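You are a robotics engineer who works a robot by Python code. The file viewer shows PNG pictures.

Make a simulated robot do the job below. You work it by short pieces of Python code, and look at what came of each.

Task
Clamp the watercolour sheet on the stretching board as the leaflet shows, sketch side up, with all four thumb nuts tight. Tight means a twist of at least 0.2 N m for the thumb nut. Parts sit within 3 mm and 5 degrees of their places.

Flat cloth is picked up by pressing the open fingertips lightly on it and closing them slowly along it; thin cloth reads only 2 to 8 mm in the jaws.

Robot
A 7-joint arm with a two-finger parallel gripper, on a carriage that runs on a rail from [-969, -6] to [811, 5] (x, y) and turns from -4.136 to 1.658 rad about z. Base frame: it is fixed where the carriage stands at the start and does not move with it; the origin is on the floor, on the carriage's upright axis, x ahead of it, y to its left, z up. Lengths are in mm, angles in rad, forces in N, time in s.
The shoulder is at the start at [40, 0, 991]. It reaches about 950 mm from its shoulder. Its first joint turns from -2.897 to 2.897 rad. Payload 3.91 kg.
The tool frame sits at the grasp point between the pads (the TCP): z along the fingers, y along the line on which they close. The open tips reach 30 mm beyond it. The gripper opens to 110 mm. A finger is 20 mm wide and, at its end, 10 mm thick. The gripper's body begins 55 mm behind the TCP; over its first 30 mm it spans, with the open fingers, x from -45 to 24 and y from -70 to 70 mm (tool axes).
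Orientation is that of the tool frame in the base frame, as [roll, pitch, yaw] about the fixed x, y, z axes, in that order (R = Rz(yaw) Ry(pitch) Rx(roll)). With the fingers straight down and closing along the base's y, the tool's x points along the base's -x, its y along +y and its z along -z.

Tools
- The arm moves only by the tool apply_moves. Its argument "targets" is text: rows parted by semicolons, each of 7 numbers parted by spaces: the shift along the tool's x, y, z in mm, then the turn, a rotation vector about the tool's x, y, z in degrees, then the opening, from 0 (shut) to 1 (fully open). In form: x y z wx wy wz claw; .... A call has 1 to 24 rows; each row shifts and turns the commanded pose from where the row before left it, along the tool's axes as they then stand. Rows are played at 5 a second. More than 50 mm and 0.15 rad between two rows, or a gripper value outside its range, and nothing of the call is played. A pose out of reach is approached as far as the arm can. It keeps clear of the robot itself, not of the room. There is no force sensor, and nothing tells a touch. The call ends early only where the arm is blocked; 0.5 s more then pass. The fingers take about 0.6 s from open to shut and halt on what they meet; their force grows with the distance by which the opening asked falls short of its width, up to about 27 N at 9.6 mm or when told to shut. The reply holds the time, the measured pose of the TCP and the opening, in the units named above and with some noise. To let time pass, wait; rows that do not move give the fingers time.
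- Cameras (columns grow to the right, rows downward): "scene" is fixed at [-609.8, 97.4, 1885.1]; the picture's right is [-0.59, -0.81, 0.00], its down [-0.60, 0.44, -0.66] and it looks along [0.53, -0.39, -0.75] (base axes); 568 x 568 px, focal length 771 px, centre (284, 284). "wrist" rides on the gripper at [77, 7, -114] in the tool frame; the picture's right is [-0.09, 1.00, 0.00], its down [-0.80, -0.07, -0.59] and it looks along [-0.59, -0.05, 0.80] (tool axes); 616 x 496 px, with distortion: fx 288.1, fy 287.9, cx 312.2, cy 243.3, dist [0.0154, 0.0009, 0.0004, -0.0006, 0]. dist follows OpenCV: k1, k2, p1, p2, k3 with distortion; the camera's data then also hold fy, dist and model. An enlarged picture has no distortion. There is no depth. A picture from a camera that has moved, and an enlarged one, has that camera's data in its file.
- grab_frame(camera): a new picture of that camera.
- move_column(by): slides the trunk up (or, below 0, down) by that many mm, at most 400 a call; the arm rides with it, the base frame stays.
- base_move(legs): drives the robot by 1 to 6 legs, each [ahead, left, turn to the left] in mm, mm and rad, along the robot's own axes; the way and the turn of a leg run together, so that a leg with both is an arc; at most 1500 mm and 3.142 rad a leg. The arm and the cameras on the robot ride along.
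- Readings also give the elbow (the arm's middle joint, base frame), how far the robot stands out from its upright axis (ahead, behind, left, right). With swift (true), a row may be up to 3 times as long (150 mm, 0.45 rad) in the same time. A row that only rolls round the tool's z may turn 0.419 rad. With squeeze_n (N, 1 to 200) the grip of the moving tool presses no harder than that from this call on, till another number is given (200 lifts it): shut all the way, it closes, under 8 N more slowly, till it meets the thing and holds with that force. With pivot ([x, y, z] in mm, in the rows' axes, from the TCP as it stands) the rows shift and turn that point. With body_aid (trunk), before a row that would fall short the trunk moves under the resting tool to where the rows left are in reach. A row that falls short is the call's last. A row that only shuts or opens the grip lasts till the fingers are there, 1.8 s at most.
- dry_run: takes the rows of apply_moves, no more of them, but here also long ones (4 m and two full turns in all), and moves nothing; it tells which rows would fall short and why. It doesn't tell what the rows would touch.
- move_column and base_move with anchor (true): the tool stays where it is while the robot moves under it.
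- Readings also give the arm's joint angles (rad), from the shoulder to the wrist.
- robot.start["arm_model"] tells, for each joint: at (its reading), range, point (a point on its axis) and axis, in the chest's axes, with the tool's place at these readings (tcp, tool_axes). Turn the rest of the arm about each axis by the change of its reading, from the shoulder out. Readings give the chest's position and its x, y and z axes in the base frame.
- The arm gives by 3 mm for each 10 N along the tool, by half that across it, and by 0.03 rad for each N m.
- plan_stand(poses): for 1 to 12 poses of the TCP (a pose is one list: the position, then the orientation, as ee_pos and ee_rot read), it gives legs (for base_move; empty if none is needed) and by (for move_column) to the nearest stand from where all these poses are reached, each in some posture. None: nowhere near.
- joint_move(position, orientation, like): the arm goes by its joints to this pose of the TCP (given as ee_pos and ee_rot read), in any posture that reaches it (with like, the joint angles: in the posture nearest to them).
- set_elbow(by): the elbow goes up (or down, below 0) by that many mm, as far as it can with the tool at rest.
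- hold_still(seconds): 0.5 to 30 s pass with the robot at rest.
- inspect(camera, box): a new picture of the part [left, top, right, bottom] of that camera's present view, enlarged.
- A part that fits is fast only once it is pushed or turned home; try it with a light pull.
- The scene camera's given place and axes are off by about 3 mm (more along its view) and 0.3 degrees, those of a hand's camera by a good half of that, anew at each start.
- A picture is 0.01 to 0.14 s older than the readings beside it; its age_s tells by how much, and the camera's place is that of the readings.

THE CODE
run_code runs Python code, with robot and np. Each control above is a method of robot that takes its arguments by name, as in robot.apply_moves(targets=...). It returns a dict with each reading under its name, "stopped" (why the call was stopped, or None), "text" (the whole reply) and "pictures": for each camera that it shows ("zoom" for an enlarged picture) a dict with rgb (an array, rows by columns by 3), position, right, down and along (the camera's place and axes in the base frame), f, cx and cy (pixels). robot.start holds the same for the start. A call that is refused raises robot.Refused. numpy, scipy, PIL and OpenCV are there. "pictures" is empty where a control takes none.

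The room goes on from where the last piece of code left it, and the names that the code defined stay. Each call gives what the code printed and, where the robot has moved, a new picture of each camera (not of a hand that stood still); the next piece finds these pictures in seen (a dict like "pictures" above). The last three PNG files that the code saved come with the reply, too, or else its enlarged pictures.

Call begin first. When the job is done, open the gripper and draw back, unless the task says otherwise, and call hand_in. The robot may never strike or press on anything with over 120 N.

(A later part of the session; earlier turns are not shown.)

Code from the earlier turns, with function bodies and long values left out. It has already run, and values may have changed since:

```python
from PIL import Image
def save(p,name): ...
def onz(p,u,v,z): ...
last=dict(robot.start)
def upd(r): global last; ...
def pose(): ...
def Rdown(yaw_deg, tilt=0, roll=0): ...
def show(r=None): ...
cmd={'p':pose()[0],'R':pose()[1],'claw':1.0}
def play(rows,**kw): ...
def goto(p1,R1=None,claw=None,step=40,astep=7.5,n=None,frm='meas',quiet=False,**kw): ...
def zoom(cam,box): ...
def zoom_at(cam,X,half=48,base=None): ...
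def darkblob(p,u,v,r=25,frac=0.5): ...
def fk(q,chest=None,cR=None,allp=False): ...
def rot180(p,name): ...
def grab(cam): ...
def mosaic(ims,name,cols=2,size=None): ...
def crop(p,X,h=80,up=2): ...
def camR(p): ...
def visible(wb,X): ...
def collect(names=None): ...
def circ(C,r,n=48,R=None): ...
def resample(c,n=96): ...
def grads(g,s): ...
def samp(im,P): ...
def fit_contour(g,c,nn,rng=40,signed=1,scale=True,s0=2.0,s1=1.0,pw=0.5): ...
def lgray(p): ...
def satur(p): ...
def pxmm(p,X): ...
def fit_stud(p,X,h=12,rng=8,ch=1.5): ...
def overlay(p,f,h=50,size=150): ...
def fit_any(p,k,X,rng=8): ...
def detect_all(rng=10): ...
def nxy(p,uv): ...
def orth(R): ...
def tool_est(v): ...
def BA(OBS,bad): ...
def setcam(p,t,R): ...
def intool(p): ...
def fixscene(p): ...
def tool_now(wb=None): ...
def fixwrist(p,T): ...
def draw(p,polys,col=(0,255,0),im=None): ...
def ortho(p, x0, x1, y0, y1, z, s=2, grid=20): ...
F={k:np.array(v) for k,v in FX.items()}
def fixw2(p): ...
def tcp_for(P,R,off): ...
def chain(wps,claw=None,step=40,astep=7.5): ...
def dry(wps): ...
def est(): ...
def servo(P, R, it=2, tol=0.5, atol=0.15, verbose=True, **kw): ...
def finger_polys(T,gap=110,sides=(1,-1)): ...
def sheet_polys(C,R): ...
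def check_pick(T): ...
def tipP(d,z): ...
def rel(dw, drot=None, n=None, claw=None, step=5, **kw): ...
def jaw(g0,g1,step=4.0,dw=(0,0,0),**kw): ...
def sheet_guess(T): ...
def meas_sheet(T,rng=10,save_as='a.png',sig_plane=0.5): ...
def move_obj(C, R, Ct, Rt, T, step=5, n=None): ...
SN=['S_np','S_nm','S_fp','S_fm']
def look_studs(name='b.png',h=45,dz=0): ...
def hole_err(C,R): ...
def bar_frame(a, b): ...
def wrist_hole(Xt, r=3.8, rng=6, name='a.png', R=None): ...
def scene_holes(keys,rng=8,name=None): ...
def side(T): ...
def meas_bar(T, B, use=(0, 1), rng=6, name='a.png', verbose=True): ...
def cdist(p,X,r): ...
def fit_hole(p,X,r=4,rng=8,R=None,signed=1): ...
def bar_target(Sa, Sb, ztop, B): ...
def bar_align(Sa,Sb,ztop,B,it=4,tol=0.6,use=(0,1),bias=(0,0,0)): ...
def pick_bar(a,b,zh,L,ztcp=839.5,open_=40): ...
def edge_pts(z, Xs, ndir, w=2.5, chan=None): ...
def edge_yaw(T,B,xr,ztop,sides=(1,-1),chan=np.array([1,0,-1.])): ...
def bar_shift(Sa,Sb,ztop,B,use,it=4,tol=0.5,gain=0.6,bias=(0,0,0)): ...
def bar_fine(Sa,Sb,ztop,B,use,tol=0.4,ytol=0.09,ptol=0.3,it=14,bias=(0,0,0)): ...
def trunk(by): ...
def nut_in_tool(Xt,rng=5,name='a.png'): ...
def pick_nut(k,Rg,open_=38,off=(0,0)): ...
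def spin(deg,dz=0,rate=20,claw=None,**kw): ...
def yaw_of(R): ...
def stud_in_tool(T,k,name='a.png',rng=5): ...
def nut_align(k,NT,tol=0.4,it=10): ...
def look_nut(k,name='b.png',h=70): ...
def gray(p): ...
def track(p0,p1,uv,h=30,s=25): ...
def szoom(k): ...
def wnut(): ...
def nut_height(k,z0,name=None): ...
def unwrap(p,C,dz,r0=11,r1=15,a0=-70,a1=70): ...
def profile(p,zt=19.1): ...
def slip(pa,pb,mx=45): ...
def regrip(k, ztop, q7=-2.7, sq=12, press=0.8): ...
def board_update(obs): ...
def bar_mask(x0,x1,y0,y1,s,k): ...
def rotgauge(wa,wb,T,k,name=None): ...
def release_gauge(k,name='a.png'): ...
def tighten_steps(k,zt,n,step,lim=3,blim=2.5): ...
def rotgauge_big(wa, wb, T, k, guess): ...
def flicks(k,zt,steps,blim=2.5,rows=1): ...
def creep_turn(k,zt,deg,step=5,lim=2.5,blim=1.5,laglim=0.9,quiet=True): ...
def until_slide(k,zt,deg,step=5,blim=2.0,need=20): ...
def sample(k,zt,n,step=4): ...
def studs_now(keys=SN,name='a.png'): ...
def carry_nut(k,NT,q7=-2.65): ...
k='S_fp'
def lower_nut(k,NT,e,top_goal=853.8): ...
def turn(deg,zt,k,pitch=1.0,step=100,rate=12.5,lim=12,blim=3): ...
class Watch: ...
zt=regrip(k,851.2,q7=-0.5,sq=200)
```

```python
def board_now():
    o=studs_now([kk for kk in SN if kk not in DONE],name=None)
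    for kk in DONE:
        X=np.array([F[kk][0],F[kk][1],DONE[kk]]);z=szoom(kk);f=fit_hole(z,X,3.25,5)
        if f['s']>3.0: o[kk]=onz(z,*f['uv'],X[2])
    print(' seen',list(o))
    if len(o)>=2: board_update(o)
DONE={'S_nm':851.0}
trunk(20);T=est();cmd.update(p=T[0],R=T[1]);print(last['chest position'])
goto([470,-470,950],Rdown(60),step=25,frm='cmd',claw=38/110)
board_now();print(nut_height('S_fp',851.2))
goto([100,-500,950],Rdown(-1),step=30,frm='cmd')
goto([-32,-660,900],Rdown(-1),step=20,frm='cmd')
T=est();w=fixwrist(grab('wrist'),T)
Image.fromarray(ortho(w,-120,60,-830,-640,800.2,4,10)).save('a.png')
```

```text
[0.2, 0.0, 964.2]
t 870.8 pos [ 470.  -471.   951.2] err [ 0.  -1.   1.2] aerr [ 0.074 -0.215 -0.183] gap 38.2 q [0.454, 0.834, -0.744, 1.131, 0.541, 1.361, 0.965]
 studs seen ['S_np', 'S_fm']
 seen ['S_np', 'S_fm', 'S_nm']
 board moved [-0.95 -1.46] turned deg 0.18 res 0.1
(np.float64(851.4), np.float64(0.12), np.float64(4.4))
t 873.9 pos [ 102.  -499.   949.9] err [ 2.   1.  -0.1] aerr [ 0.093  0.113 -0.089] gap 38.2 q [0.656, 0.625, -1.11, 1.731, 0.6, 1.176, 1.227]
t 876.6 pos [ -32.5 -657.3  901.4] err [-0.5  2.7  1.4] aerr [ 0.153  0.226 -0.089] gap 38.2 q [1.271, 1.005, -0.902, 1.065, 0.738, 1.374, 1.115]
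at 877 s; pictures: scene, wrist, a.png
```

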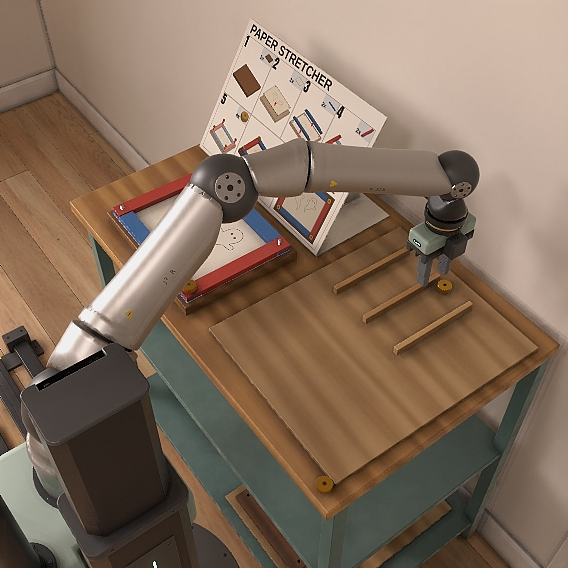

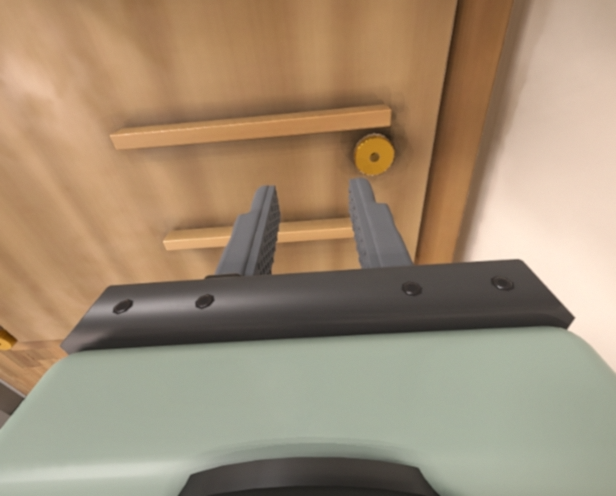

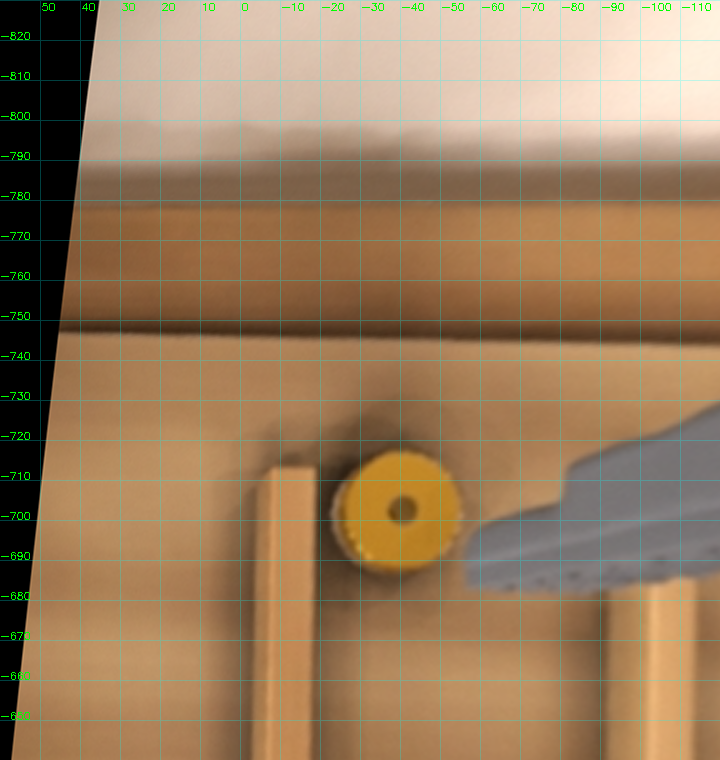

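```python
DONE['S_fp']=851.4
r=upd(robot.set_elbow(by=90));print(last['elbow'])
T=est();cmd.update(p=T[0],R=T[1])
NT=pick_nut('n4',Rdown(-1))
k='S_fm'
T,e=carry_nut(k,NT);print(last['elbow'])
```

```text
[50.7, -313.2, 1186.3]
t 881.7 at [ -32.142 -700.532  859.156] err [-0.249 -2.216 -0.344] aerr [-0.075 -0.198 -0.151] gap 38.2 q [1.538, 1.066, -0.363, 0.803, 0.33, 1.316, 1.356]
 nut off [  0.07   2.   -17.66] score 3.0
 nut off [  0.07   0.63 -18.32] score 3.0
 nut off [  0.64  -0.84 -17.63] score 3.0
 nut off [ -0.43  -0.19 -18.09] score 3.0
 before closing [-0.797 -0.265 18.878]
t 888.0 pos [-30.8, -698.2, 842.1] rot [3.139, -0.005, -0.02] gap 25.8 q [1.539, 1.056, -0.351, 0.82, 0.318, 1.306, 1.36] stop None
 gripped [-0.858  0.1   18.939]
t 890.2 pos [-32.8, -699.6, 870.9] rot [3.139, -0.005, -0.02] gap 25.8 q [1.539, 1.054, -0.351, 0.817, 0.318, 1.311, 1.36] stop None
 lifted [-0.86   0.088 18.939]
t 902.1 pos [221.5, -507.4, 944.0] rot [3.141, -0.002, -1.767] gap 25.8 q [1.644, 0.541, 0.581, 1.623, -0.33, 1.077, -2.346] stop None
t 904.8 at [ 222.823 -504.305  917.557] err [-0.181  1.503 -0.443] aerr [-0.075  0.109 -0.029] gap 25.8 q [1.632, 0.567, 0.564, 1.662, -0.347, 1.014, -2.325]
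 nut in grip [-0.007 -0.006  0.   ]
 stud-nut [  0.05  -2.61 -35.7 ] map diff [-0.11 -0.29] tilt 0.13 score 3.6
 stud-nut [ -0.31  -1.3  -34.95] map diff [-0.39 -0.44] tilt 0.08 score 3.6
 stud-nut [ -0.32  -1.32 -34.98] map diff [-0.39 -0.46] tilt 0.08 score 3.6
 stud-nut [ -0.53   0.12 -35.08] map diff [-0.02 -0.23] tilt 0.10 score 3.6
 stud-nut [  0.9    0.39 -35.21] map diff [-0.62 -0.63] tilt 0.18 score 3.6
 stud-nut [  0.05   1.12 -36.26] map diff [-0.58 -0.76] tilt 0.14 score 3.6
 stud-nut [  0.86   0.32 -35.74] map diff [ 0.5 -0.2] tilt 0.12 score 3.6
 stud-nut [  0.27  -0.44 -36.54] map diff [-0.34 -0.6 ] tilt 0.13 score 3.6
 stud-nut [ -0.59  -0.83 -35.73] map diff [-0.23 -0.48] tilt 0.14 score 3.6
 stud-nut [ -0.61  -0.87 -35.73] map diff [-0.24 -0.52] tilt 0.13 score 3.6
 stud-nut [  0.05   0.19 -36.19] map diff [-0.46 -0.37] tilt 0.13 score 3.6
[46.9, -232.4, 1281.1]
at 916 s; pictures: scene, wrist, a.png
```

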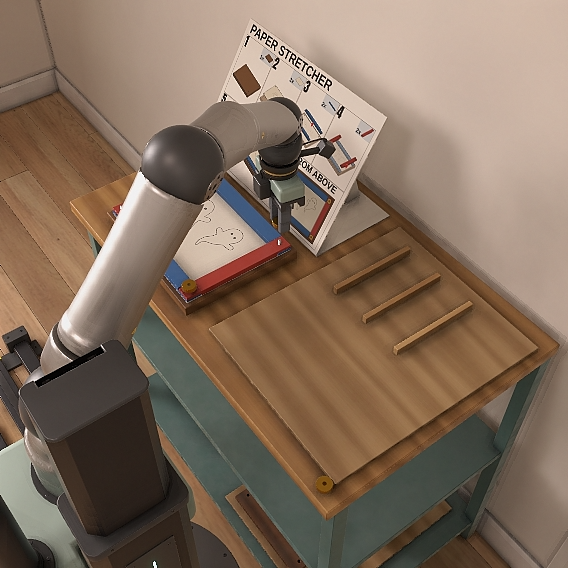

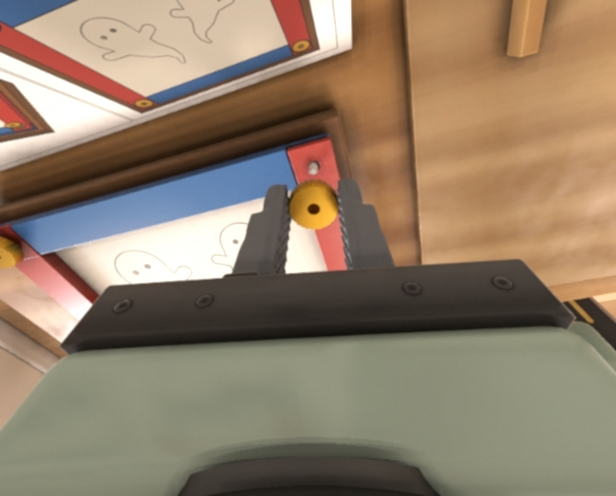

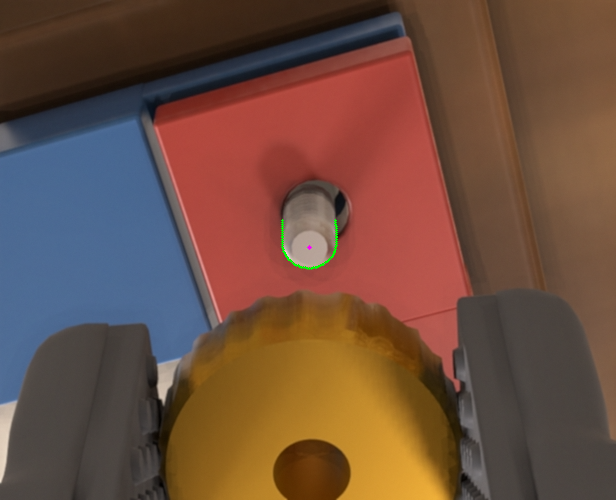

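```python
ok=lower_nut(k,NT,e,top_goal=854.0);look_nut(k)
if ok:
    W=Watch(k);p0=profile(wnut(),NT[2])[0]
    for i in range(3):
        spin(96,dz=0.3,rate=8,pivot=[float(NT[0]),float(NT[1]),0.0]);upd(robot.hold_still(seconds=0.5));p1,C=profile(wnut(),NT[2])
        print(slip(p0,p1),C[:2],last['ee_pos'],last['joint angles'][6],W.check(),yaw_of(pose()[1]),nut_height(k,855))
        if last['stopped']: break
```

```text
top 862.6 in grip [-0.    0.01]
  top 861.1 in grip [-0.    0.01]
  top 858.4 in grip [0. 0.]
  last -4.4301292071018
  top 855.4 in grip [-0.02  0.  ]
(1.0, np.float64(0.97)) [-0.845  0.185] [221.5, -505.3, 873.8] -0.833 {'S_nm': 0.0} 162.7773095966669 (np.float64(855.1), np.float64(0.1), np.float64(4.2))
(1.0, np.float64(0.98)) [-0.877  0.113] [222.9, -505.5, 874.2] 0.679 {'S_nm': 0.0} 66.57769579420166 (np.float64(852.94), np.float64(0.19), np.float64(0.2))
(1.5, np.float64(0.98)) [-0.83   0.116] [223.5, -506.7, 872.7] 2.176 {'S_nm': 0.0} -29.220847551671984 (np.float64(854.59), np.float64(0.12), np.float64(4.4))
at 932 s; pictures: scene, wrist, b.png
```

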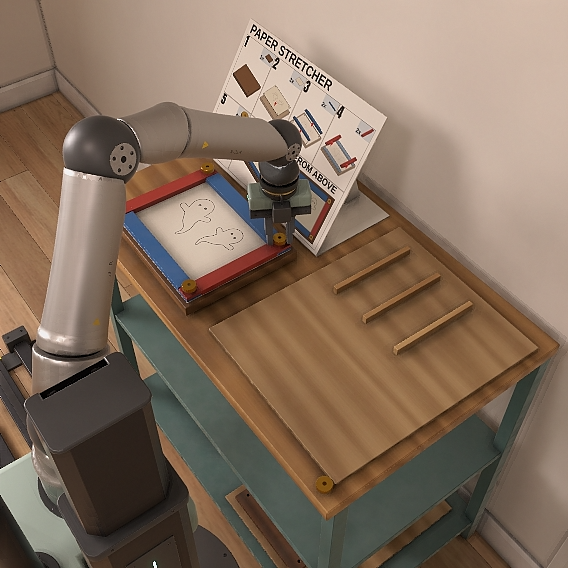

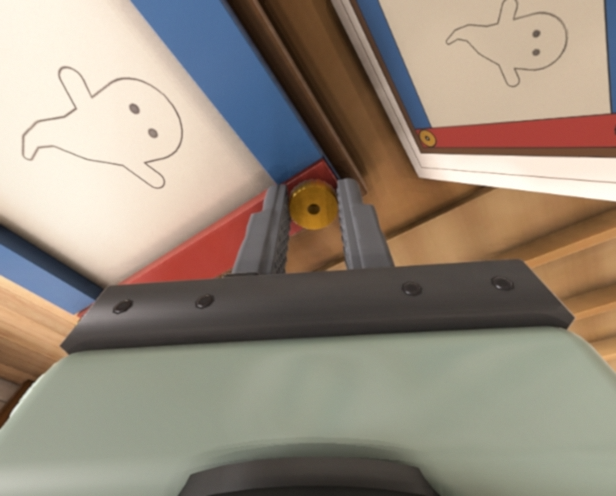

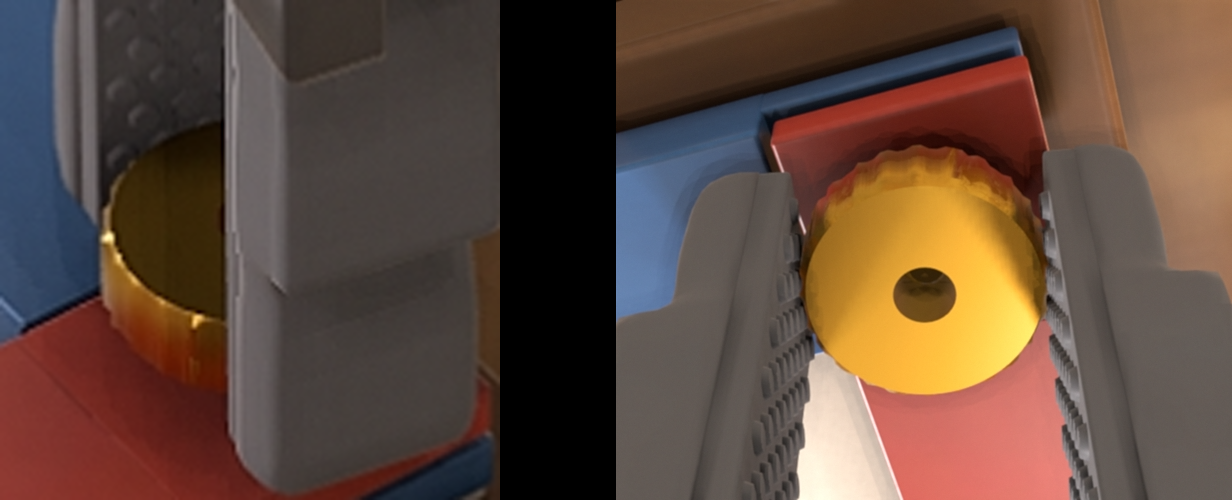

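```python
h=(854.59,)
for i in range(3):
    zt=regrip(k,h[0],q7=-2.75,sq=200)
    res=turn(300,zt,k,step=100);h=nut_height(k,h[0]-0.85,'a.png');print(res,yaw_of(pose()[1]),h)
    if res[1] or h[2]<2: break
print(last['elbow'],last['joint angles'])
```

```text
regrip off [-0.09  0.36 -0.05] tilt 0.29 tries 2
  turned 100 slip 0.25 0.97 nut [-0.24  0.17] z 872.2 q7 -0.672 gap 25.9 board {'S_nm': 0.0}
  turned 200 slip -0.25 0.98 nut [-0.19  0.11] z 872.5 q7 0.895 gap 25.8 board {'S_nm': 0.0}
  turned 300 slip -0.5 0.98 nut [-0.17  0.11] z 872.3 q7 2.443 gap 25.8 board {'S_nm': 0.0}
(300, None) -47.21172231877983 (np.float64(853.81), np.float64(0.14), np.float64(4.3))
 regrip off [-0.09  0.29 -0.74] tilt 0.17 tries 3
  turned 100 slip 0.0 0.97 nut [-0.03  0.2 ] z 872.8 q7 -0.649 gap 25.8 board {'S_nm': 0.0}
  turned 200 slip -0.75 0.98 nut [0.09 0.13] z 873.1 q7 0.927 gap 25.7 board {'S_nm': 0.0}
  turned 300 slip -1.25 0.97 nut [0.11 0.12] z 873.0 q7 2.477 gap 25.7 board {'S_nm': 0.0}
(300, None) -49.56084927881621 (np.float64(852.48), np.float64(0.15), np.float64(4.3))
 regrip off [-0.41  0.31 -0.55] tilt 0.06 tries 1
  turned 100 slip 0.25 0.99 nut [-0.13  0.14] z 872.4 q7 -0.639 gap 25.7 board {'S_nm': 0.0}
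  turned 200 slip 0.0 1.0 nut [-0.16  0.11] z 872.2 q7 0.93 gap 25.7 board {'S_nm': 0.1}
  turned 300 slip -0.25 0.99 nut [-0.1  0.1] z 871.7 q7 2.489 gap 25.7 board {'S_nm': 0.7}
(300, None) -49.79003239686854 (np.float64(852.6), np.float64(0.45), np.float64(4.3))
[192.3, -182.3, 1232.3] [0.784, 0.586, -0.616, 1.651, 0.386, 1.028, 2.489]
at 979 s; pictures: scene, wrist, a.png
```

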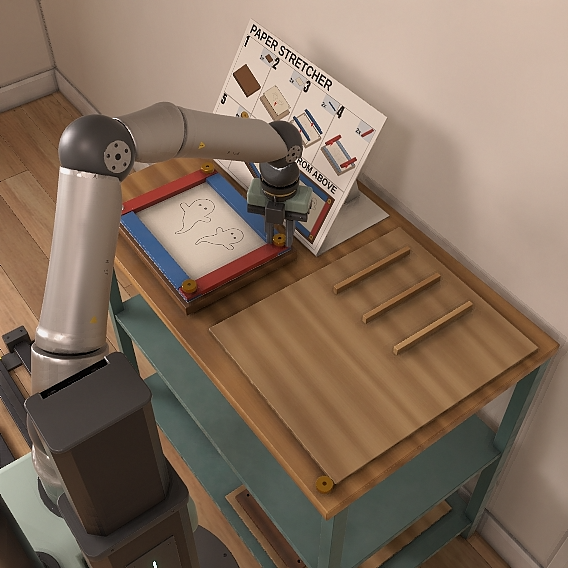

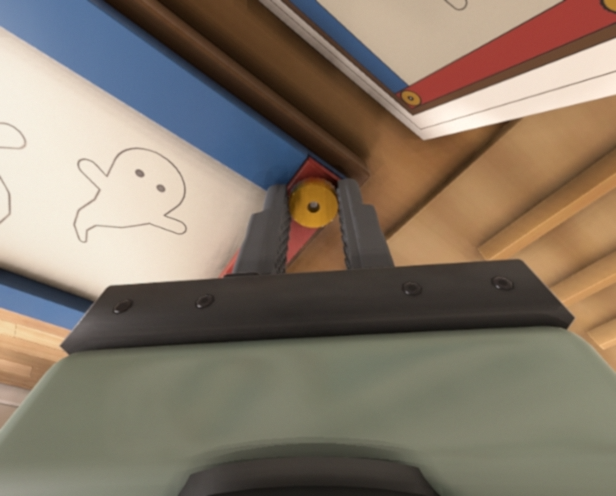

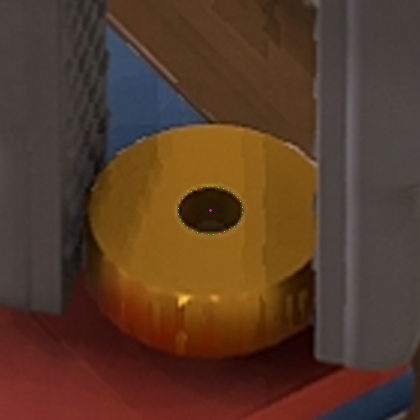

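```python
play([[0,0,0,0,0,0,34/110]]);cmd['claw']=34/110;upd(robot.hold_still(seconds=0.5))
board_now();h=nut_height(k,852.1);print(h)
zt=regrip(k,h[0],q7=-2.75,sq=200)
res=turn(300,zt,k,step=25);print(res,yaw_of(pose()[1]))
```

```text
studs seen []
 seen ['S_nm', 'S_fp']
 board moved [-1.01 -1.89] turned deg 0.26 res 0.03
(np.float64(852.18), np.float64(-0.04), np.float64(4.5))
 regrip off [ 0.3   0.02 -1.  ] tilt 0.22 tries 1
  turned 25 slip 0.25 0.97 nut [-0.14  0.13] z 872.4 q7 -1.808 gap 25.6 board {'S_nm': 0.0}
  turned 50 slip 0.0 0.97 nut [-0.13  0.12] z 872.4 q7 -1.421 gap 25.6 board {'S_nm': 0.0}
  turned 75 slip 0.0 0.99 nut [-0.08  0.14] z 872.3 q7 -1.035 gap 25.6 board {'S_nm': 0.0}
  turned 100 slip -0.25 0.99 nut [-0.09  0.14] z 870.8 q7 -0.651 gap 25.6 board {'S_nm': 0.0}
  turned 125 slip -0.25 0.99 nut [-0.12  0.11] z 870.8 q7 -0.248 gap 25.6 board {'S_nm': 0.0}
  turned 150 slip -0.5 0.98 nut [-0.12  0.12] z 870.7 q7 0.143 gap 25.6 board {'S_nm': 0.0}
  turned 175 slip -0.25 0.99 nut [-0.12  0.13] z 870.6 q7 0.531 gap 25.6 board {'S_nm': 0.0}
  turned 200 slip -0.25 1.0 nut [-0.12  0.12] z 871.5 q7 0.932 gap 25.6 board {'S_nm': 0.0}
  turned 225 slip -0.25 0.99 nut [-0.11  0.17] z 871.4 q7 1.323 gap 25.6 board {'S_nm': 0.0}
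  turned 250 slip 0.0 0.99 nut [-0.09  0.17] z 871.4 q7 1.709 gap 25.6 board {'S_nm': 0.0}
  turned 275 slip -0.25 0.99 nut [-0.1   0.13] z 871.3 q7 2.091 gap 25.6 board {'S_nm': 0.0}
  turned 300 slip -0.25 0.99 nut [-0.11  0.12] z 871.3 q7 2.487 gap 25.6 board {'S_nm': 0.0}
(300, None) -49.33166616076388
at 1002 s; pictures: scene, wrist, 3270_zoom.png, 3271_zoom.png, 3272_zoom.png
```

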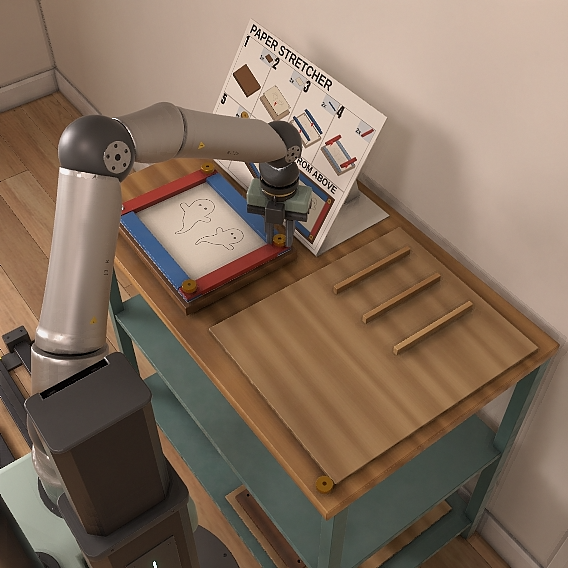

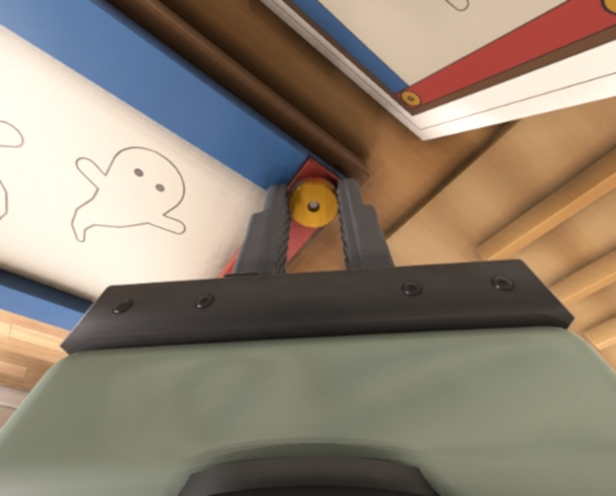

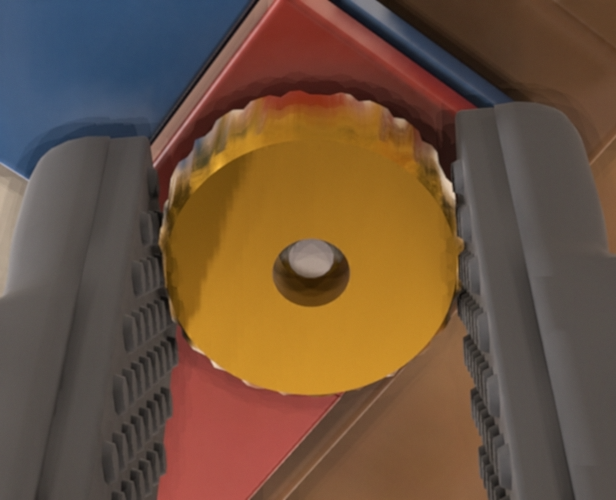

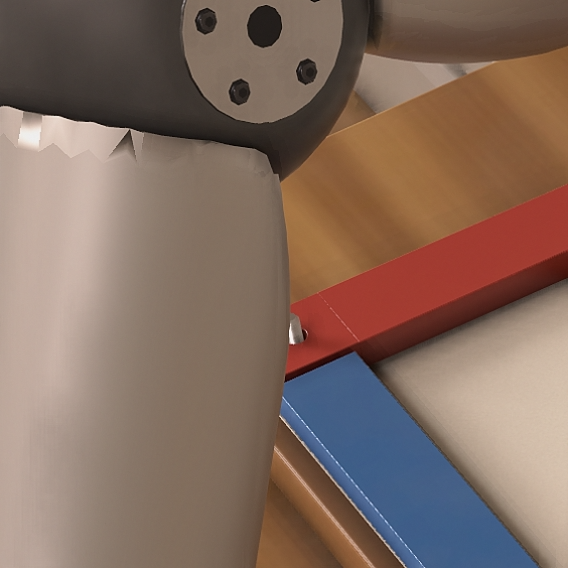

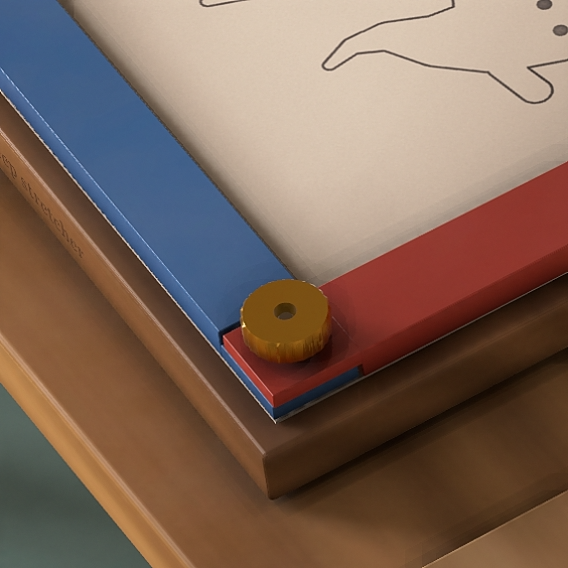

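```python
h=nut_height(k,851.4);print(h)
zt=regrip(k,h[0],q7=-1.0,sq=200);print(yaw_of(pose()[1]))
why=until_slide(k,zt,200,step=5,need=30);print(yaw_of(pose()[1]))
if why=='slides':
    zt=regrip(k,851.1,q7=0.5,sq=200);print(yaw_of(pose()[1]))
    r=sample(k,zt,11)
```

```text
(np.float64(851.09), np.float64(-0.02), np.float64(4.2))
 regrip off [ 0.3  -0.3  -0.21] tilt 0.07 tries 5
150.17223810378877
5: nut 0.2 (m0.99) x-0.3 g25.8 lag0.1 b0.0
10: nut -0.2 (m0.99) x-0.6 g25.6 lag-0.1 b0.0
15: nut 2.0 (m0.99) x-0.4 g25.5 lag0.4 b0.0
20: nut 4.0 (m1.00) x-0.4 g25.5 lag0.1 b0.0
25: nut 4.8 (m1.00) x-0.4 g25.6 lag0.3 b0.0
30: nut 5.0 (m1.00) x-0.4 g25.6 lag0.4 b0.0
35: nut 5.0 (m1.00) x-0.3 g25.6 lag0.4 b0.0
40: nut 4.8 (m1.00) x-0.3 g25.6 lag0.1 b0.0
45: nut 4.2 (m1.00) x-0.3 g25.6 lag0.3 b0.0
50: nut 4.8 (m1.00) x-0.2 g25.6 lag0.3 b0.0
55: nut 4.5 (m1.00) x-0.4 g25.6 lag-0.0 b0.0
60: nut 4.8 (m1.00) x-0.4 g25.6 lag0.4 b0.0
65: nut 4.8 (m1.00) x-0.3 g25.6 lag0.2 b0.0
70: nut 4.8 (m1.00) x-0.3 g25.6 lag0.4 b0.0
75: nut 5.0 (m1.00) x-0.3 g25.6 lag0.2 b0.0
80: nut 4.2 (m1.00) x-0.5 g25.9 lag0.2 b0.0
85: nut 1.0 (m0.99) x-0.7 g25.6 lag0.1 b0.0
90: nut 0.5 (m0.98) x-0.7 g26.0 lag0.3 b0.0
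95: nut 0.2 (m0.97) x-0.8 g25.7 lag0.2 b0.0
100: nut -0.2 (m0.99) x-0.7 g25.7 lag0.1 b0.0
105: nut 0.2 (m0.99) x-0.7 g25.4 lag0.2 b0.0
110: nut 0.8 (m0.99) x-0.6 g25.4 lag0.4 b0.0
 -> slides nut turned 65.0 q7 1.084
40.62270767477537
 regrip off [-0.16  0.58  0.62] tilt 0.27 tries 1
74.08344291041543
  yaw 70.1 nut turned 0.8 gap 25.2->25.2 x 0.5 twist 0.01 Nm side 0.9 mm cc 1.000
  yaw 66.3 nut turned 1.0 gap 25.5->25.7 x 0.2 twist 0.01 Nm side 0.0 mm cc 1.000
  yaw 62.6 nut turned 0.8 gap 25.4->25.7 x 0.1 twist 0.29 Nm side 0.0 mm cc 1.000
  yaw 58.3 nut turned 0.8 gap 25.9->25.8 x 0.1 twist 0.01 Nm side 0.0 mm cc 1.000
  yaw 54.4 nut turned 0.5 gap 25.9->26.0 x -0.0 twist 0.01 Nm side 0.0 mm cc 1.000
  yaw 50.2 nut turned 0.0 gap 25.8->26.0 x -0.1 twist 0.01 Nm side 0.9 mm cc 1.000
  yaw 46.1 nut turned 0.0 gap 26.1->25.8 x -0.5 twist 0.00 Nm side 0.0 mm cc 1.000
  yaw 42.4 nut turned 0.2 gap 25.7->25.4 x -0.7 twist 0.30 Nm side 0.1 mm cc 1.000
  yaw 38.5 nut turned 1.0 gap 25.2->25.2 x -0.7 twist 0.34 Nm side 1.1 mm cc 1.000
  yaw 34.5 nut turned 1.0 gap 25.3->25.4 x 0.1 twist 0.31 Nm side 0.1 mm cc 1.000
  yaw 30.3 nut turned 1.0 gap 25.3->25.8 x 0.1 twist 0.02 Nm side 0.1 mm cc 1.000
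at 1086 s; pictures: scene, wrist, a.png
```

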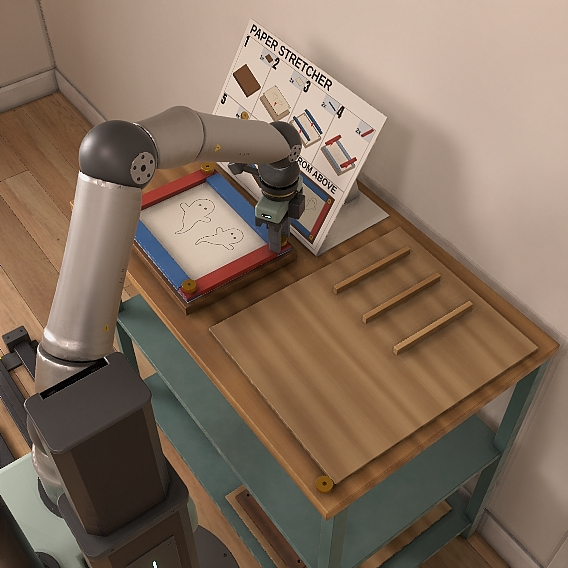

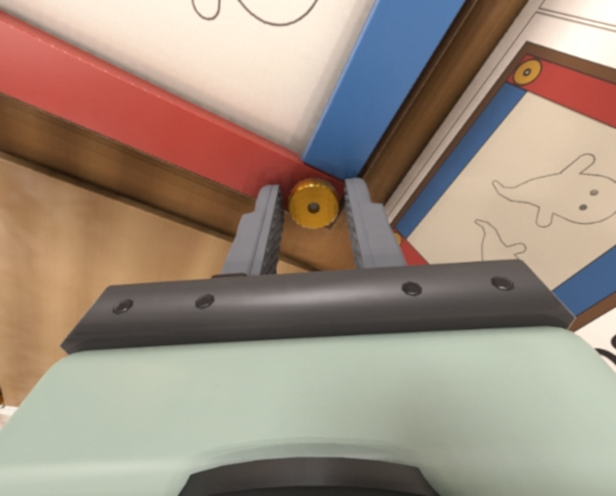

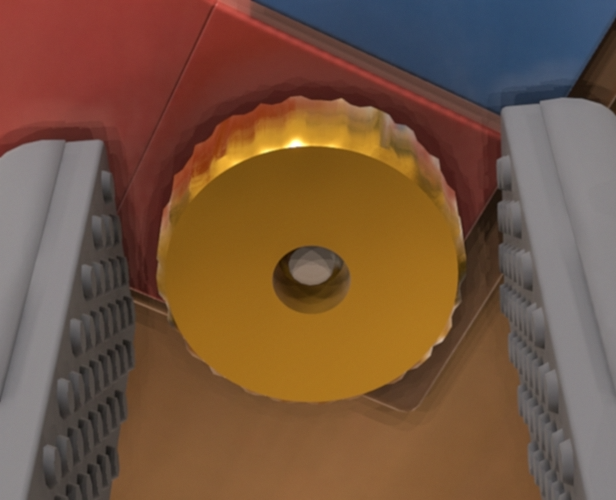

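```python
DONE['S_fm']=851.05
trunk(25);T=est();cmd.update(p=T[0],R=T[1]);print(last['chest position'])
goto([222,-490,945],Rdown(60),step=25,frm='cmd',claw=38/110)
goto([-100,-400,945],Rdown(90),step=30,frm='cmd')
print(dry([(F['n2']+[0,0,70],Rdown(89)),(F['n2']+[0,0,19],Rdown(89))]))
goto(F['n2']+[0,0,70],Rdown(89),step=20,frm='cmd');print(last['elbow'])
T=est();w=fixwrist(zoom('wrist',[230,100,400,260]),T)
Image.fromarray(ortho(w,-255,-165,-310,-240,808.2,8,5)).save('a.png')
```

```text
[0.6, -0.8, 959.7]
t 1089.0 pos [ 222.2 -491.3  944.1] err [ 0.2 -1.3 -0.9] aerr [-0.011 -0.363  0.16 ] gap 37.6 q [1.056, 0.426, -0.209, 1.66, 0.101, 1.063, 0.796]
t 1091.8 pos [ -99.4 -399.2  942.3] err [ 0.6  0.8 -2.7] aerr [-0.344 -0.263 -0.045] gap 37.6 q [1.559, 0.201, -0.391, 2.004, 0.099, 0.951, -0.426]
every row is in reach
t 1094.0 pos [-211.7 -274.2  881.4] err [-1.245 -0.084 -3.283] aerr [-0.112  0.151 -0.192] gap 37.6 q [1.869, 0.19, -0.482, 2.234, 0.131, 0.742, -0.85]
[-8.1, -96.3, 1326.7]
at 1095 s; pictures: scene, wrist, a.png
```

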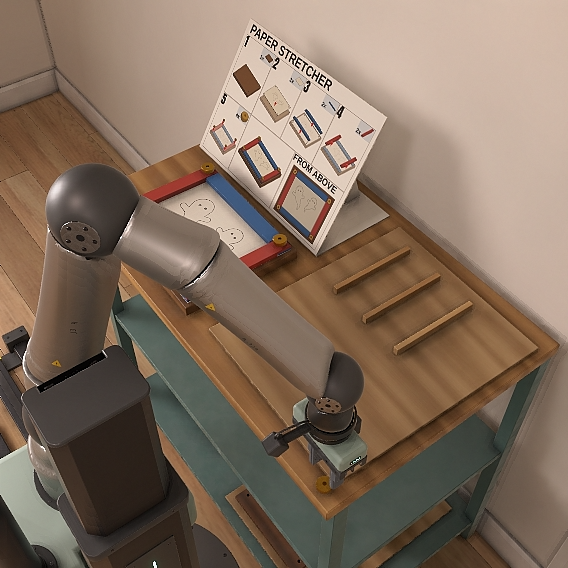

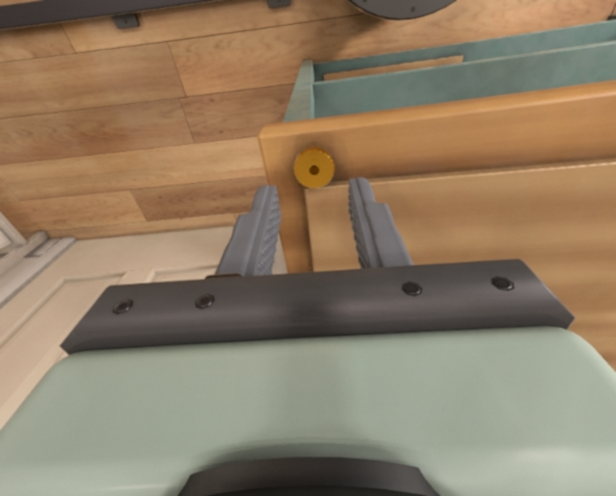

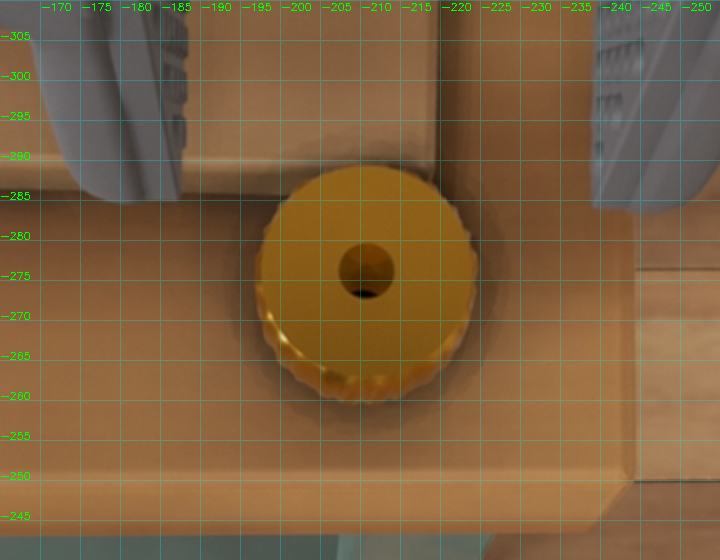

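```python
NT=pick_nut('n2',Rdown(89))
k='S_np'
goto([-200,-300,945],step=12,frm='cmd',quiet=True);goto([60,-380,945],step=22,frm='cmd',quiet=True)
board_now()
T,e=carry_nut(k,NT);print(last['elbow'])
```

```text
t 1096.8 at [-209.42  -273.209  852.715] err [1.035 0.906 1.032] aerr [-0.101  0.149 -0.132] gap 37.6 q [1.885, 0.248, -0.468, 2.267, 0.18, 0.658, -0.894]
 nut off [ -1.16  -0.59 -19.03] score 4.3
 nut off [  0.22  -0.76 -19.81] score 4.3
 nut off [ -0.6   -0.05 -19.62] score 4.3
 nut off [ -0.04   0.92 -19.52] score 4.3
 nut off [  0.23  -0.42 -19.44] score 4.3
 before closing [-0.391  0.221 18.513]
t 1104.3 pos [-212.0, -273.4, 833.3] rot [-3.14, 0.0, 1.558] gap 25.9 q [1.902, 0.253, -0.452, 2.264, 0.178, 0.656, -0.901] stop None
 gripped [-0.613  0.091 18.757]
t 1106.5 pos [-210.4, -274.4, 862.5] rot [-3.141, -0.001, 1.56] gap 25.9 q [1.901, 0.25, -0.454, 2.264, 0.178, 0.66, -0.901] stop None
 lifted [-0.623  0.091 18.757]
 studs seen ['S_np']
 seen ['S_np', 'S_nm']
 board moved [-1.03 -1.91] turned deg 0.20 res 0.04
t 1120.3 pos [485.5, -310.4, 947.8] rot [-3.136, -0.001, -1.038] gap 25.9 q [1.258, 0.663, 0.96, 1.59, -0.571, 1.189, -2.285] stop None
t 1123.0 at [ 484.591 -308.906  918.224] err [-1.175  1.237  0.224] aerr [ 0.107 -0.323 -0.029] gap 25.9 q [1.244, 0.689, 0.932, 1.634, -0.597, 1.124, -2.258]
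 nut in grip [ 0.005 -0.007  0.   ]
 stud-nut [  1.58  -2.17 -36.86] map diff [ 0.2  -0.38] tilt 0.34 score 3.4
 stud-nut [  0.61  -0.16 -36.27] map diff [-0.54 -0.93] tilt 0.32 score 3.4
 stud-nut [ -0.78  -0.34 -35.99] map diff [ 0.33 -0.14] tilt 0.33 score 3.4
 stud-nut [  0.41   1.2  -35.68] map diff [ 0.15 -1.3 ] tilt 0.33 score 3.5
 stud-nut [ -0.32   0.63 -37.17] map diff [ 0.41 -0.9 ] tilt 0.34 score 3.4
 stud-nut [  0.62  -0.15 -36.2 ] map diff [ 0.06 -0.56] tilt 0.34 score 3.4
 stud-nut [ -0.03  -0.97 -36.12] map diff [-0.13 -0.79] tilt 0.30 score 3.4
 stud-nut [ -0.16   0.32 -35.62] map diff [ 0.34 -1.3 ] tilt 0.34 score 3.4
[152.7, -235.1, 1249.2]
at 1132 s; pictures: scene, wrist, a.png
```

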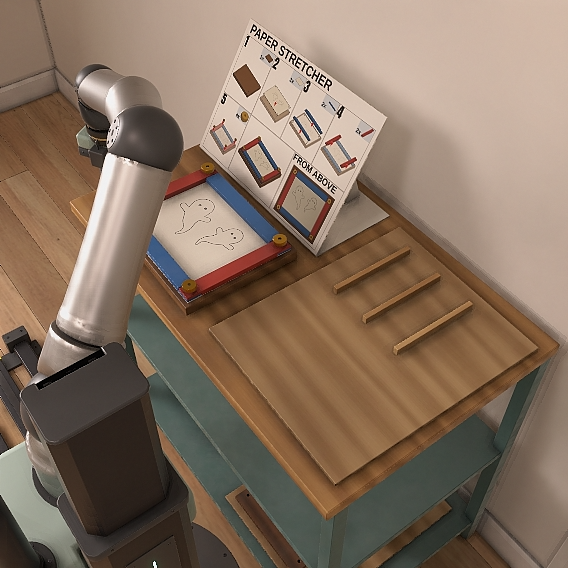

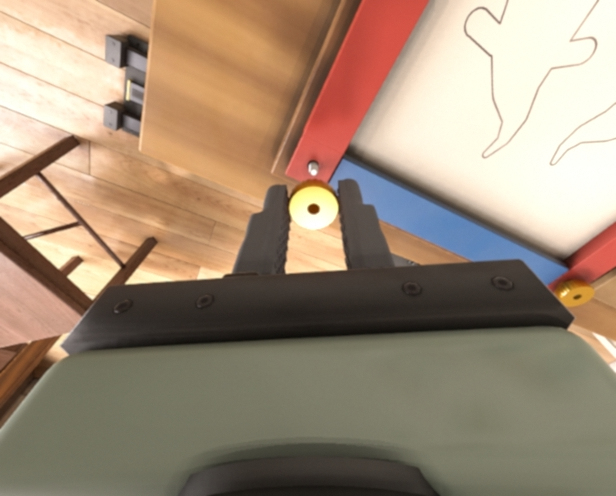

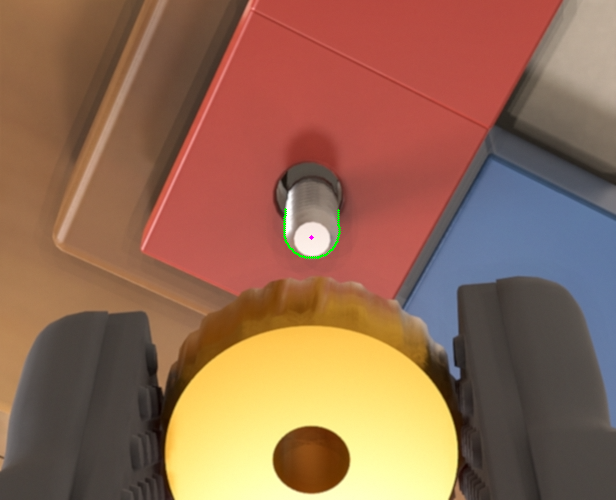

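```python
r=upd(robot.set_elbow(by=80));print(last['elbow'],last['joint angles'])
T,e=nut_align(k,NT)
ok=lower_nut(k,NT,e,top_goal=854.0);look_nut(k);print(nut_height(k,855.3))
if ok:
    W=Watch(k);p0=profile(wnut(),NT[2])[0]
    for i in range(3):
        spin(104,dz=0.3,rate=8,pivot=[float(NT[0]),float(NT[1]),0.0]);upd(robot.hold_still(seconds=0.5));p1,C=profile(wnut(),NT[2])
        print(slip(p0,p1),C[:2],last['ee_pos'],last['joint angles'][6],W.check(),yaw_of(pose()[1]),nut_height(k,855))
        if last['stopped']: break
```

```text
[203.7, -152.9, 1280.6] [0.782, 0.524, 0.237, 1.62, -0.143, 1.016, -2.599]
 stud-nut [  0.1    0.38 -34.73] map diff [ 0.14 -1.19] tilt 0.22 score 3.4
  top 863.3 in grip [ 0.01 -0.  ]
  top 861.6 in grip [ 0.01 -0.01]
  top 859.9 in grip [ 0.01 -0.  ]
  last -5.866570491144898
  too high
(np.float64(860.14), np.float64(0.51), np.float64(4.4))
at 1138 s; pictures: scene, wrist, a.png, b.png
```

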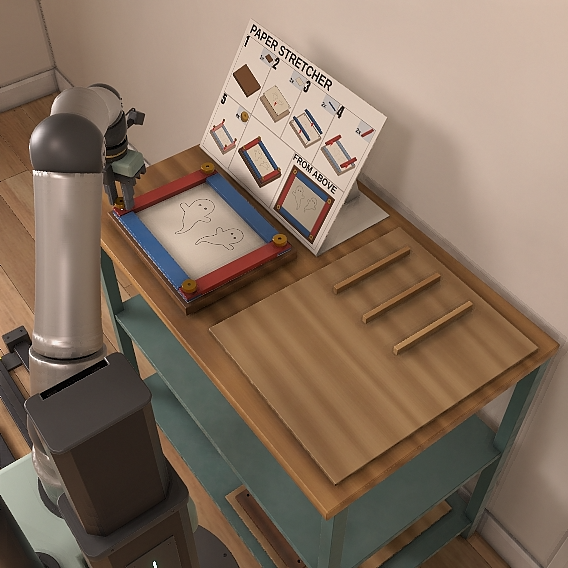

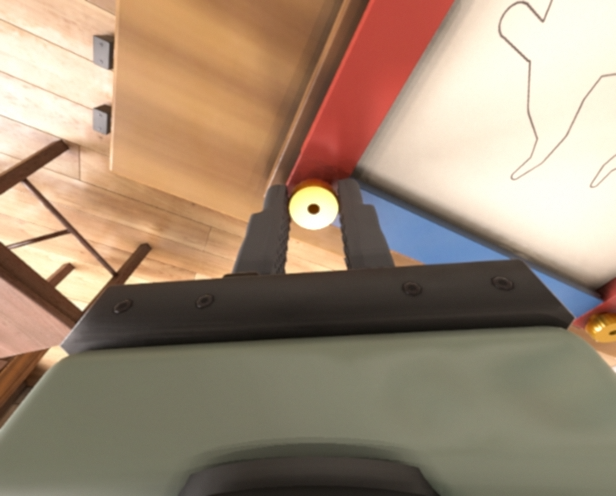

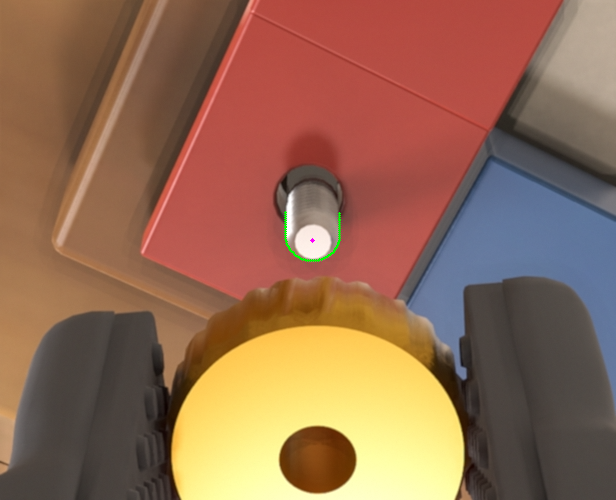

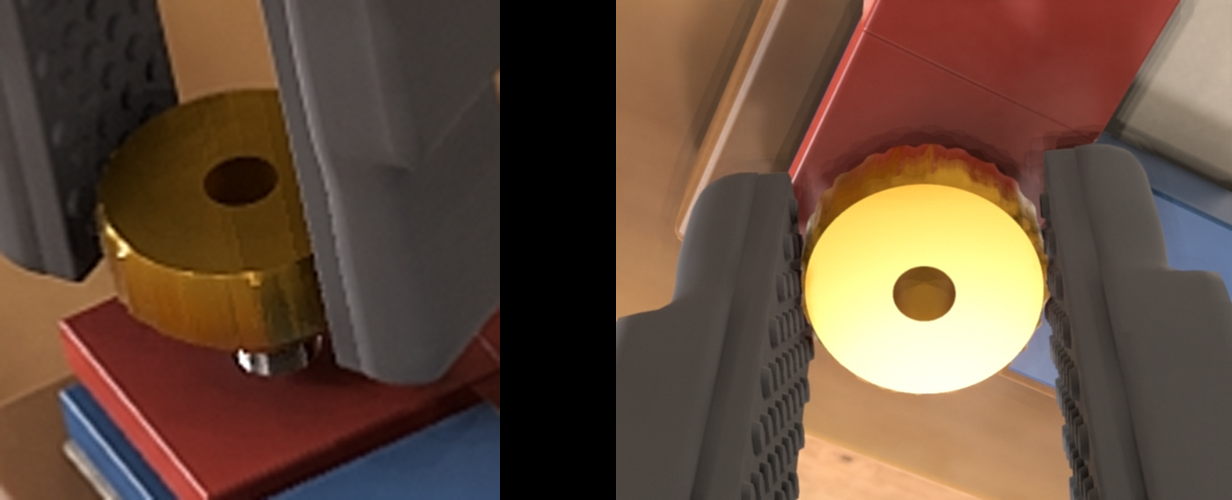

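```python
hs=860.1;tot=0
for i in range(5):
    trunk(-1.5);tot+=1.5;upd(robot.hold_still(seconds=0.5));h=nut_height(k,max(855.3,hs-tot));print(tot,h,(nut_in_tool(NT,name=None)[0]-NT)[:2])
    if h[0]-(hs-tot)>1.0: break
if h[0]<856.3:
    W=Watch(k);p0=profile(wnut(),NT[2])[0]
    for i in range(3):
        spin(100,dz=0.3,rate=8,pivot=[float(NT[0]),float(NT[1]),0.0]);upd(robot.hold_still(seconds=0.5));p1,C=profile(wnut(),NT[2])
        print(slip(p0,p1),C[:2],last['ee_pos'],last['joint angles'][6],W.check(),yaw_of(pose()[1]),nut_height(k,855,'a.png'))
        if last['stopped']: break
```

```text
1.5 (np.float64(859.06), np.float64(0.53), np.float64(4.4)) [ 0.009 -0.009]
3.0 (np.float64(856.72), np.float64(0.38), np.float64(4.4)) [-0.076 -0.004]
4.5 (np.float64(855.53), np.float64(0.2), np.float64(4.4)) [-0.11   0.042]
6.0 (np.float64(855.5), np.float64(0.23), np.float64(4.4)) [-0.123  0.025]
(0.0, np.float64(0.99)) [-0.727  0.148] [485.4, -310.1, 873.9] -1.03 {'S_nm': 0.0, 'S_fp': 0.0, 'S_fm': 0.0} -159.5687459439343 (np.float64(855.16), np.float64(0.37), np.float64(4.0))
(0.25, np.float64(0.99)) [-0.68   0.128] [484.9, -311.5, 873.0] 0.546 {'S_nm': 0.1, 'S_fp': 0.0, 'S_fm': 0.0} 100.61138882497255 (np.float64(852.91), np.float64(1.59), np.float64(1.2))
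(0.5, np.float64(0.99)) [-0.704  0.102] [487.0, -310.1, 873.8] 2.077 {'S_nm': 0.1, 'S_fp': 0.0, 'S_fm': 0.0} 0.5156620156177408 (np.float64(854.69), np.float64(0.18), np.float64(4.2))
at 1153 s; pictures: scene, wrist, a.png
```

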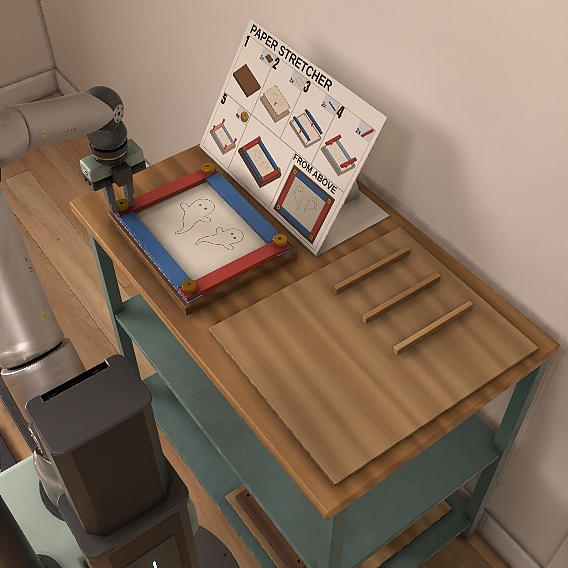

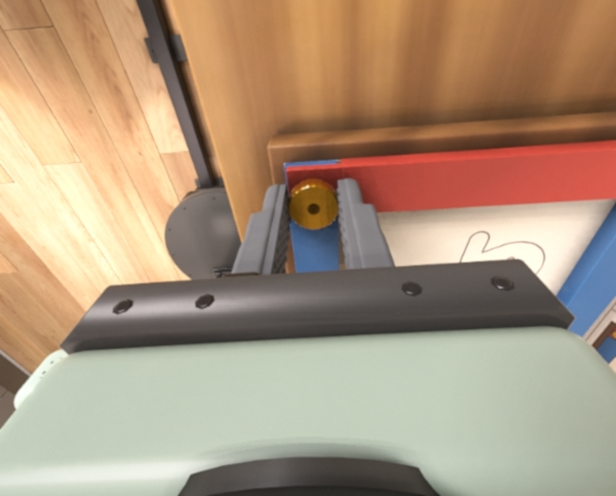

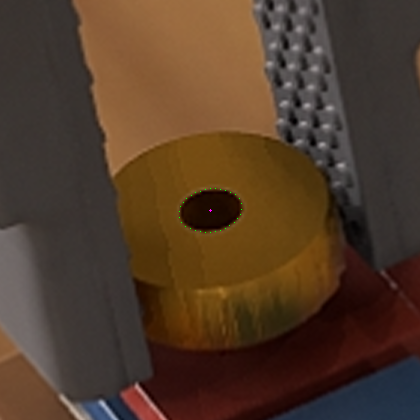

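```python
h=(854.69,)
for i in range(3):
    zt=regrip(k,h[0],q7=-2.75,sq=200)
    res=turn(300,zt,k,step=100);board_now();h=nut_height(k,h[0]-0.85,'a.png');print(res,yaw_of(pose()[1]),h,last['elbow'])
    if res[1] or h[2]<2: break
```

```text
regrip off [0.12 0.18 0.46] tilt 0.12 tries 1
  turned 100 slip 0.0 0.98 nut [0.48 0.15] z 873.1 q7 -0.654 gap 26.0 board {'S_nm': 0.0, 'S_fp': 0.0, 'S_fm': 0.0}
  turned 200 slip -0.5 0.98 nut [0.5  0.17] z 873.0 q7 0.899 gap 26.0 board {'S_nm': 0.1, 'S_fp': 0.0, 'S_fm': 0.0}
  turned 300 slip -1.0 0.97 nut [0.54 0.16] z 873.7 q7 2.442 gap 26.0 board {'S_nm': 0.5, 'S_fp': 0.8, 'S_fm': 0.0}
 studs seen []
 seen ['S_nm', 'S_fp', 'S_fm']
 board moved [-0.61 -2.39] turned deg -0.03 res 0.08
(300, None) -22.975607584746008 (np.float64(853.55), np.float64(0.06), np.float64(4.1)) [310.1, -17.1, 1194.1]
 regrip off [ 0.55  0.   -0.04] tilt 0.31 tries 1
  turned 100 slip 0.0 0.98 nut [-0.02  0.1 ] z 872.0 q7 -0.616 gap 25.8 board {'S_nm': 0.0, 'S_fp': 0.0, 'S_fm': 0.0}
  turned 200 slip 0.0 0.99 nut [0.04 0.14] z 871.8 q7 0.939 gap 25.8 board {'S_nm': 0.1, 'S_fp': 0.1, 'S_fm': 0.0}
  turned 300 slip -1.0 0.99 nut [0.19 0.11] z 871.8 q7 2.477 gap 25.5 board {'S_nm': 0.1, 'S_fp': 0.1, 'S_fm': 0.1}
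 studs seen []
 seen ['S_nm', 'S_fp', 'S_fm']
 board moved [-0.79 -2.43] turned deg 0.01 res 0.07
(300, None) -25.84039656040013 (np.float64(852.72), np.float64(0.0), np.float64(4.1)) [311.7, -12.8, 1188.8]
 regrip off [ 0.14 -0.31 -0.56] tilt 0.09 tries 3
  turned 100 slip 0.0 0.97 nut [0.24 0.09] z 872.9 q7 -0.613 gap 25.7 board {'S_nm': 0.0, 'S_fp': 0.0, 'S_fm': 0.0}
  turned 200 slip 0.0 0.98 nut [0.31 0.11] z 870.8 q7 0.96 gap 25.7 board {'S_nm': 0.1, 'S_fp': 0.0, 'S_fm': 0.0}
  turned 300 slip 0.0 0.98 nut [0.25 0.12] z 870.5 q7 2.492 gap 25.7 board {'S_nm': 0.1, 'S_fp': 0.0, 'S_fm': 0.0}
 studs seen []
 seen ['S_nm', 'S_fp', 'S_fm']
 board moved [-0.8  -2.44] turned deg 0.01 res 0.07
(300, None) -26.298762796504786 (np.float64(851.87), np.float64(-0.0), np.float64(4.1)) [310.0, -14.8, 1194.5]
at 1200 s; pictures: scene, wrist, a.png
```

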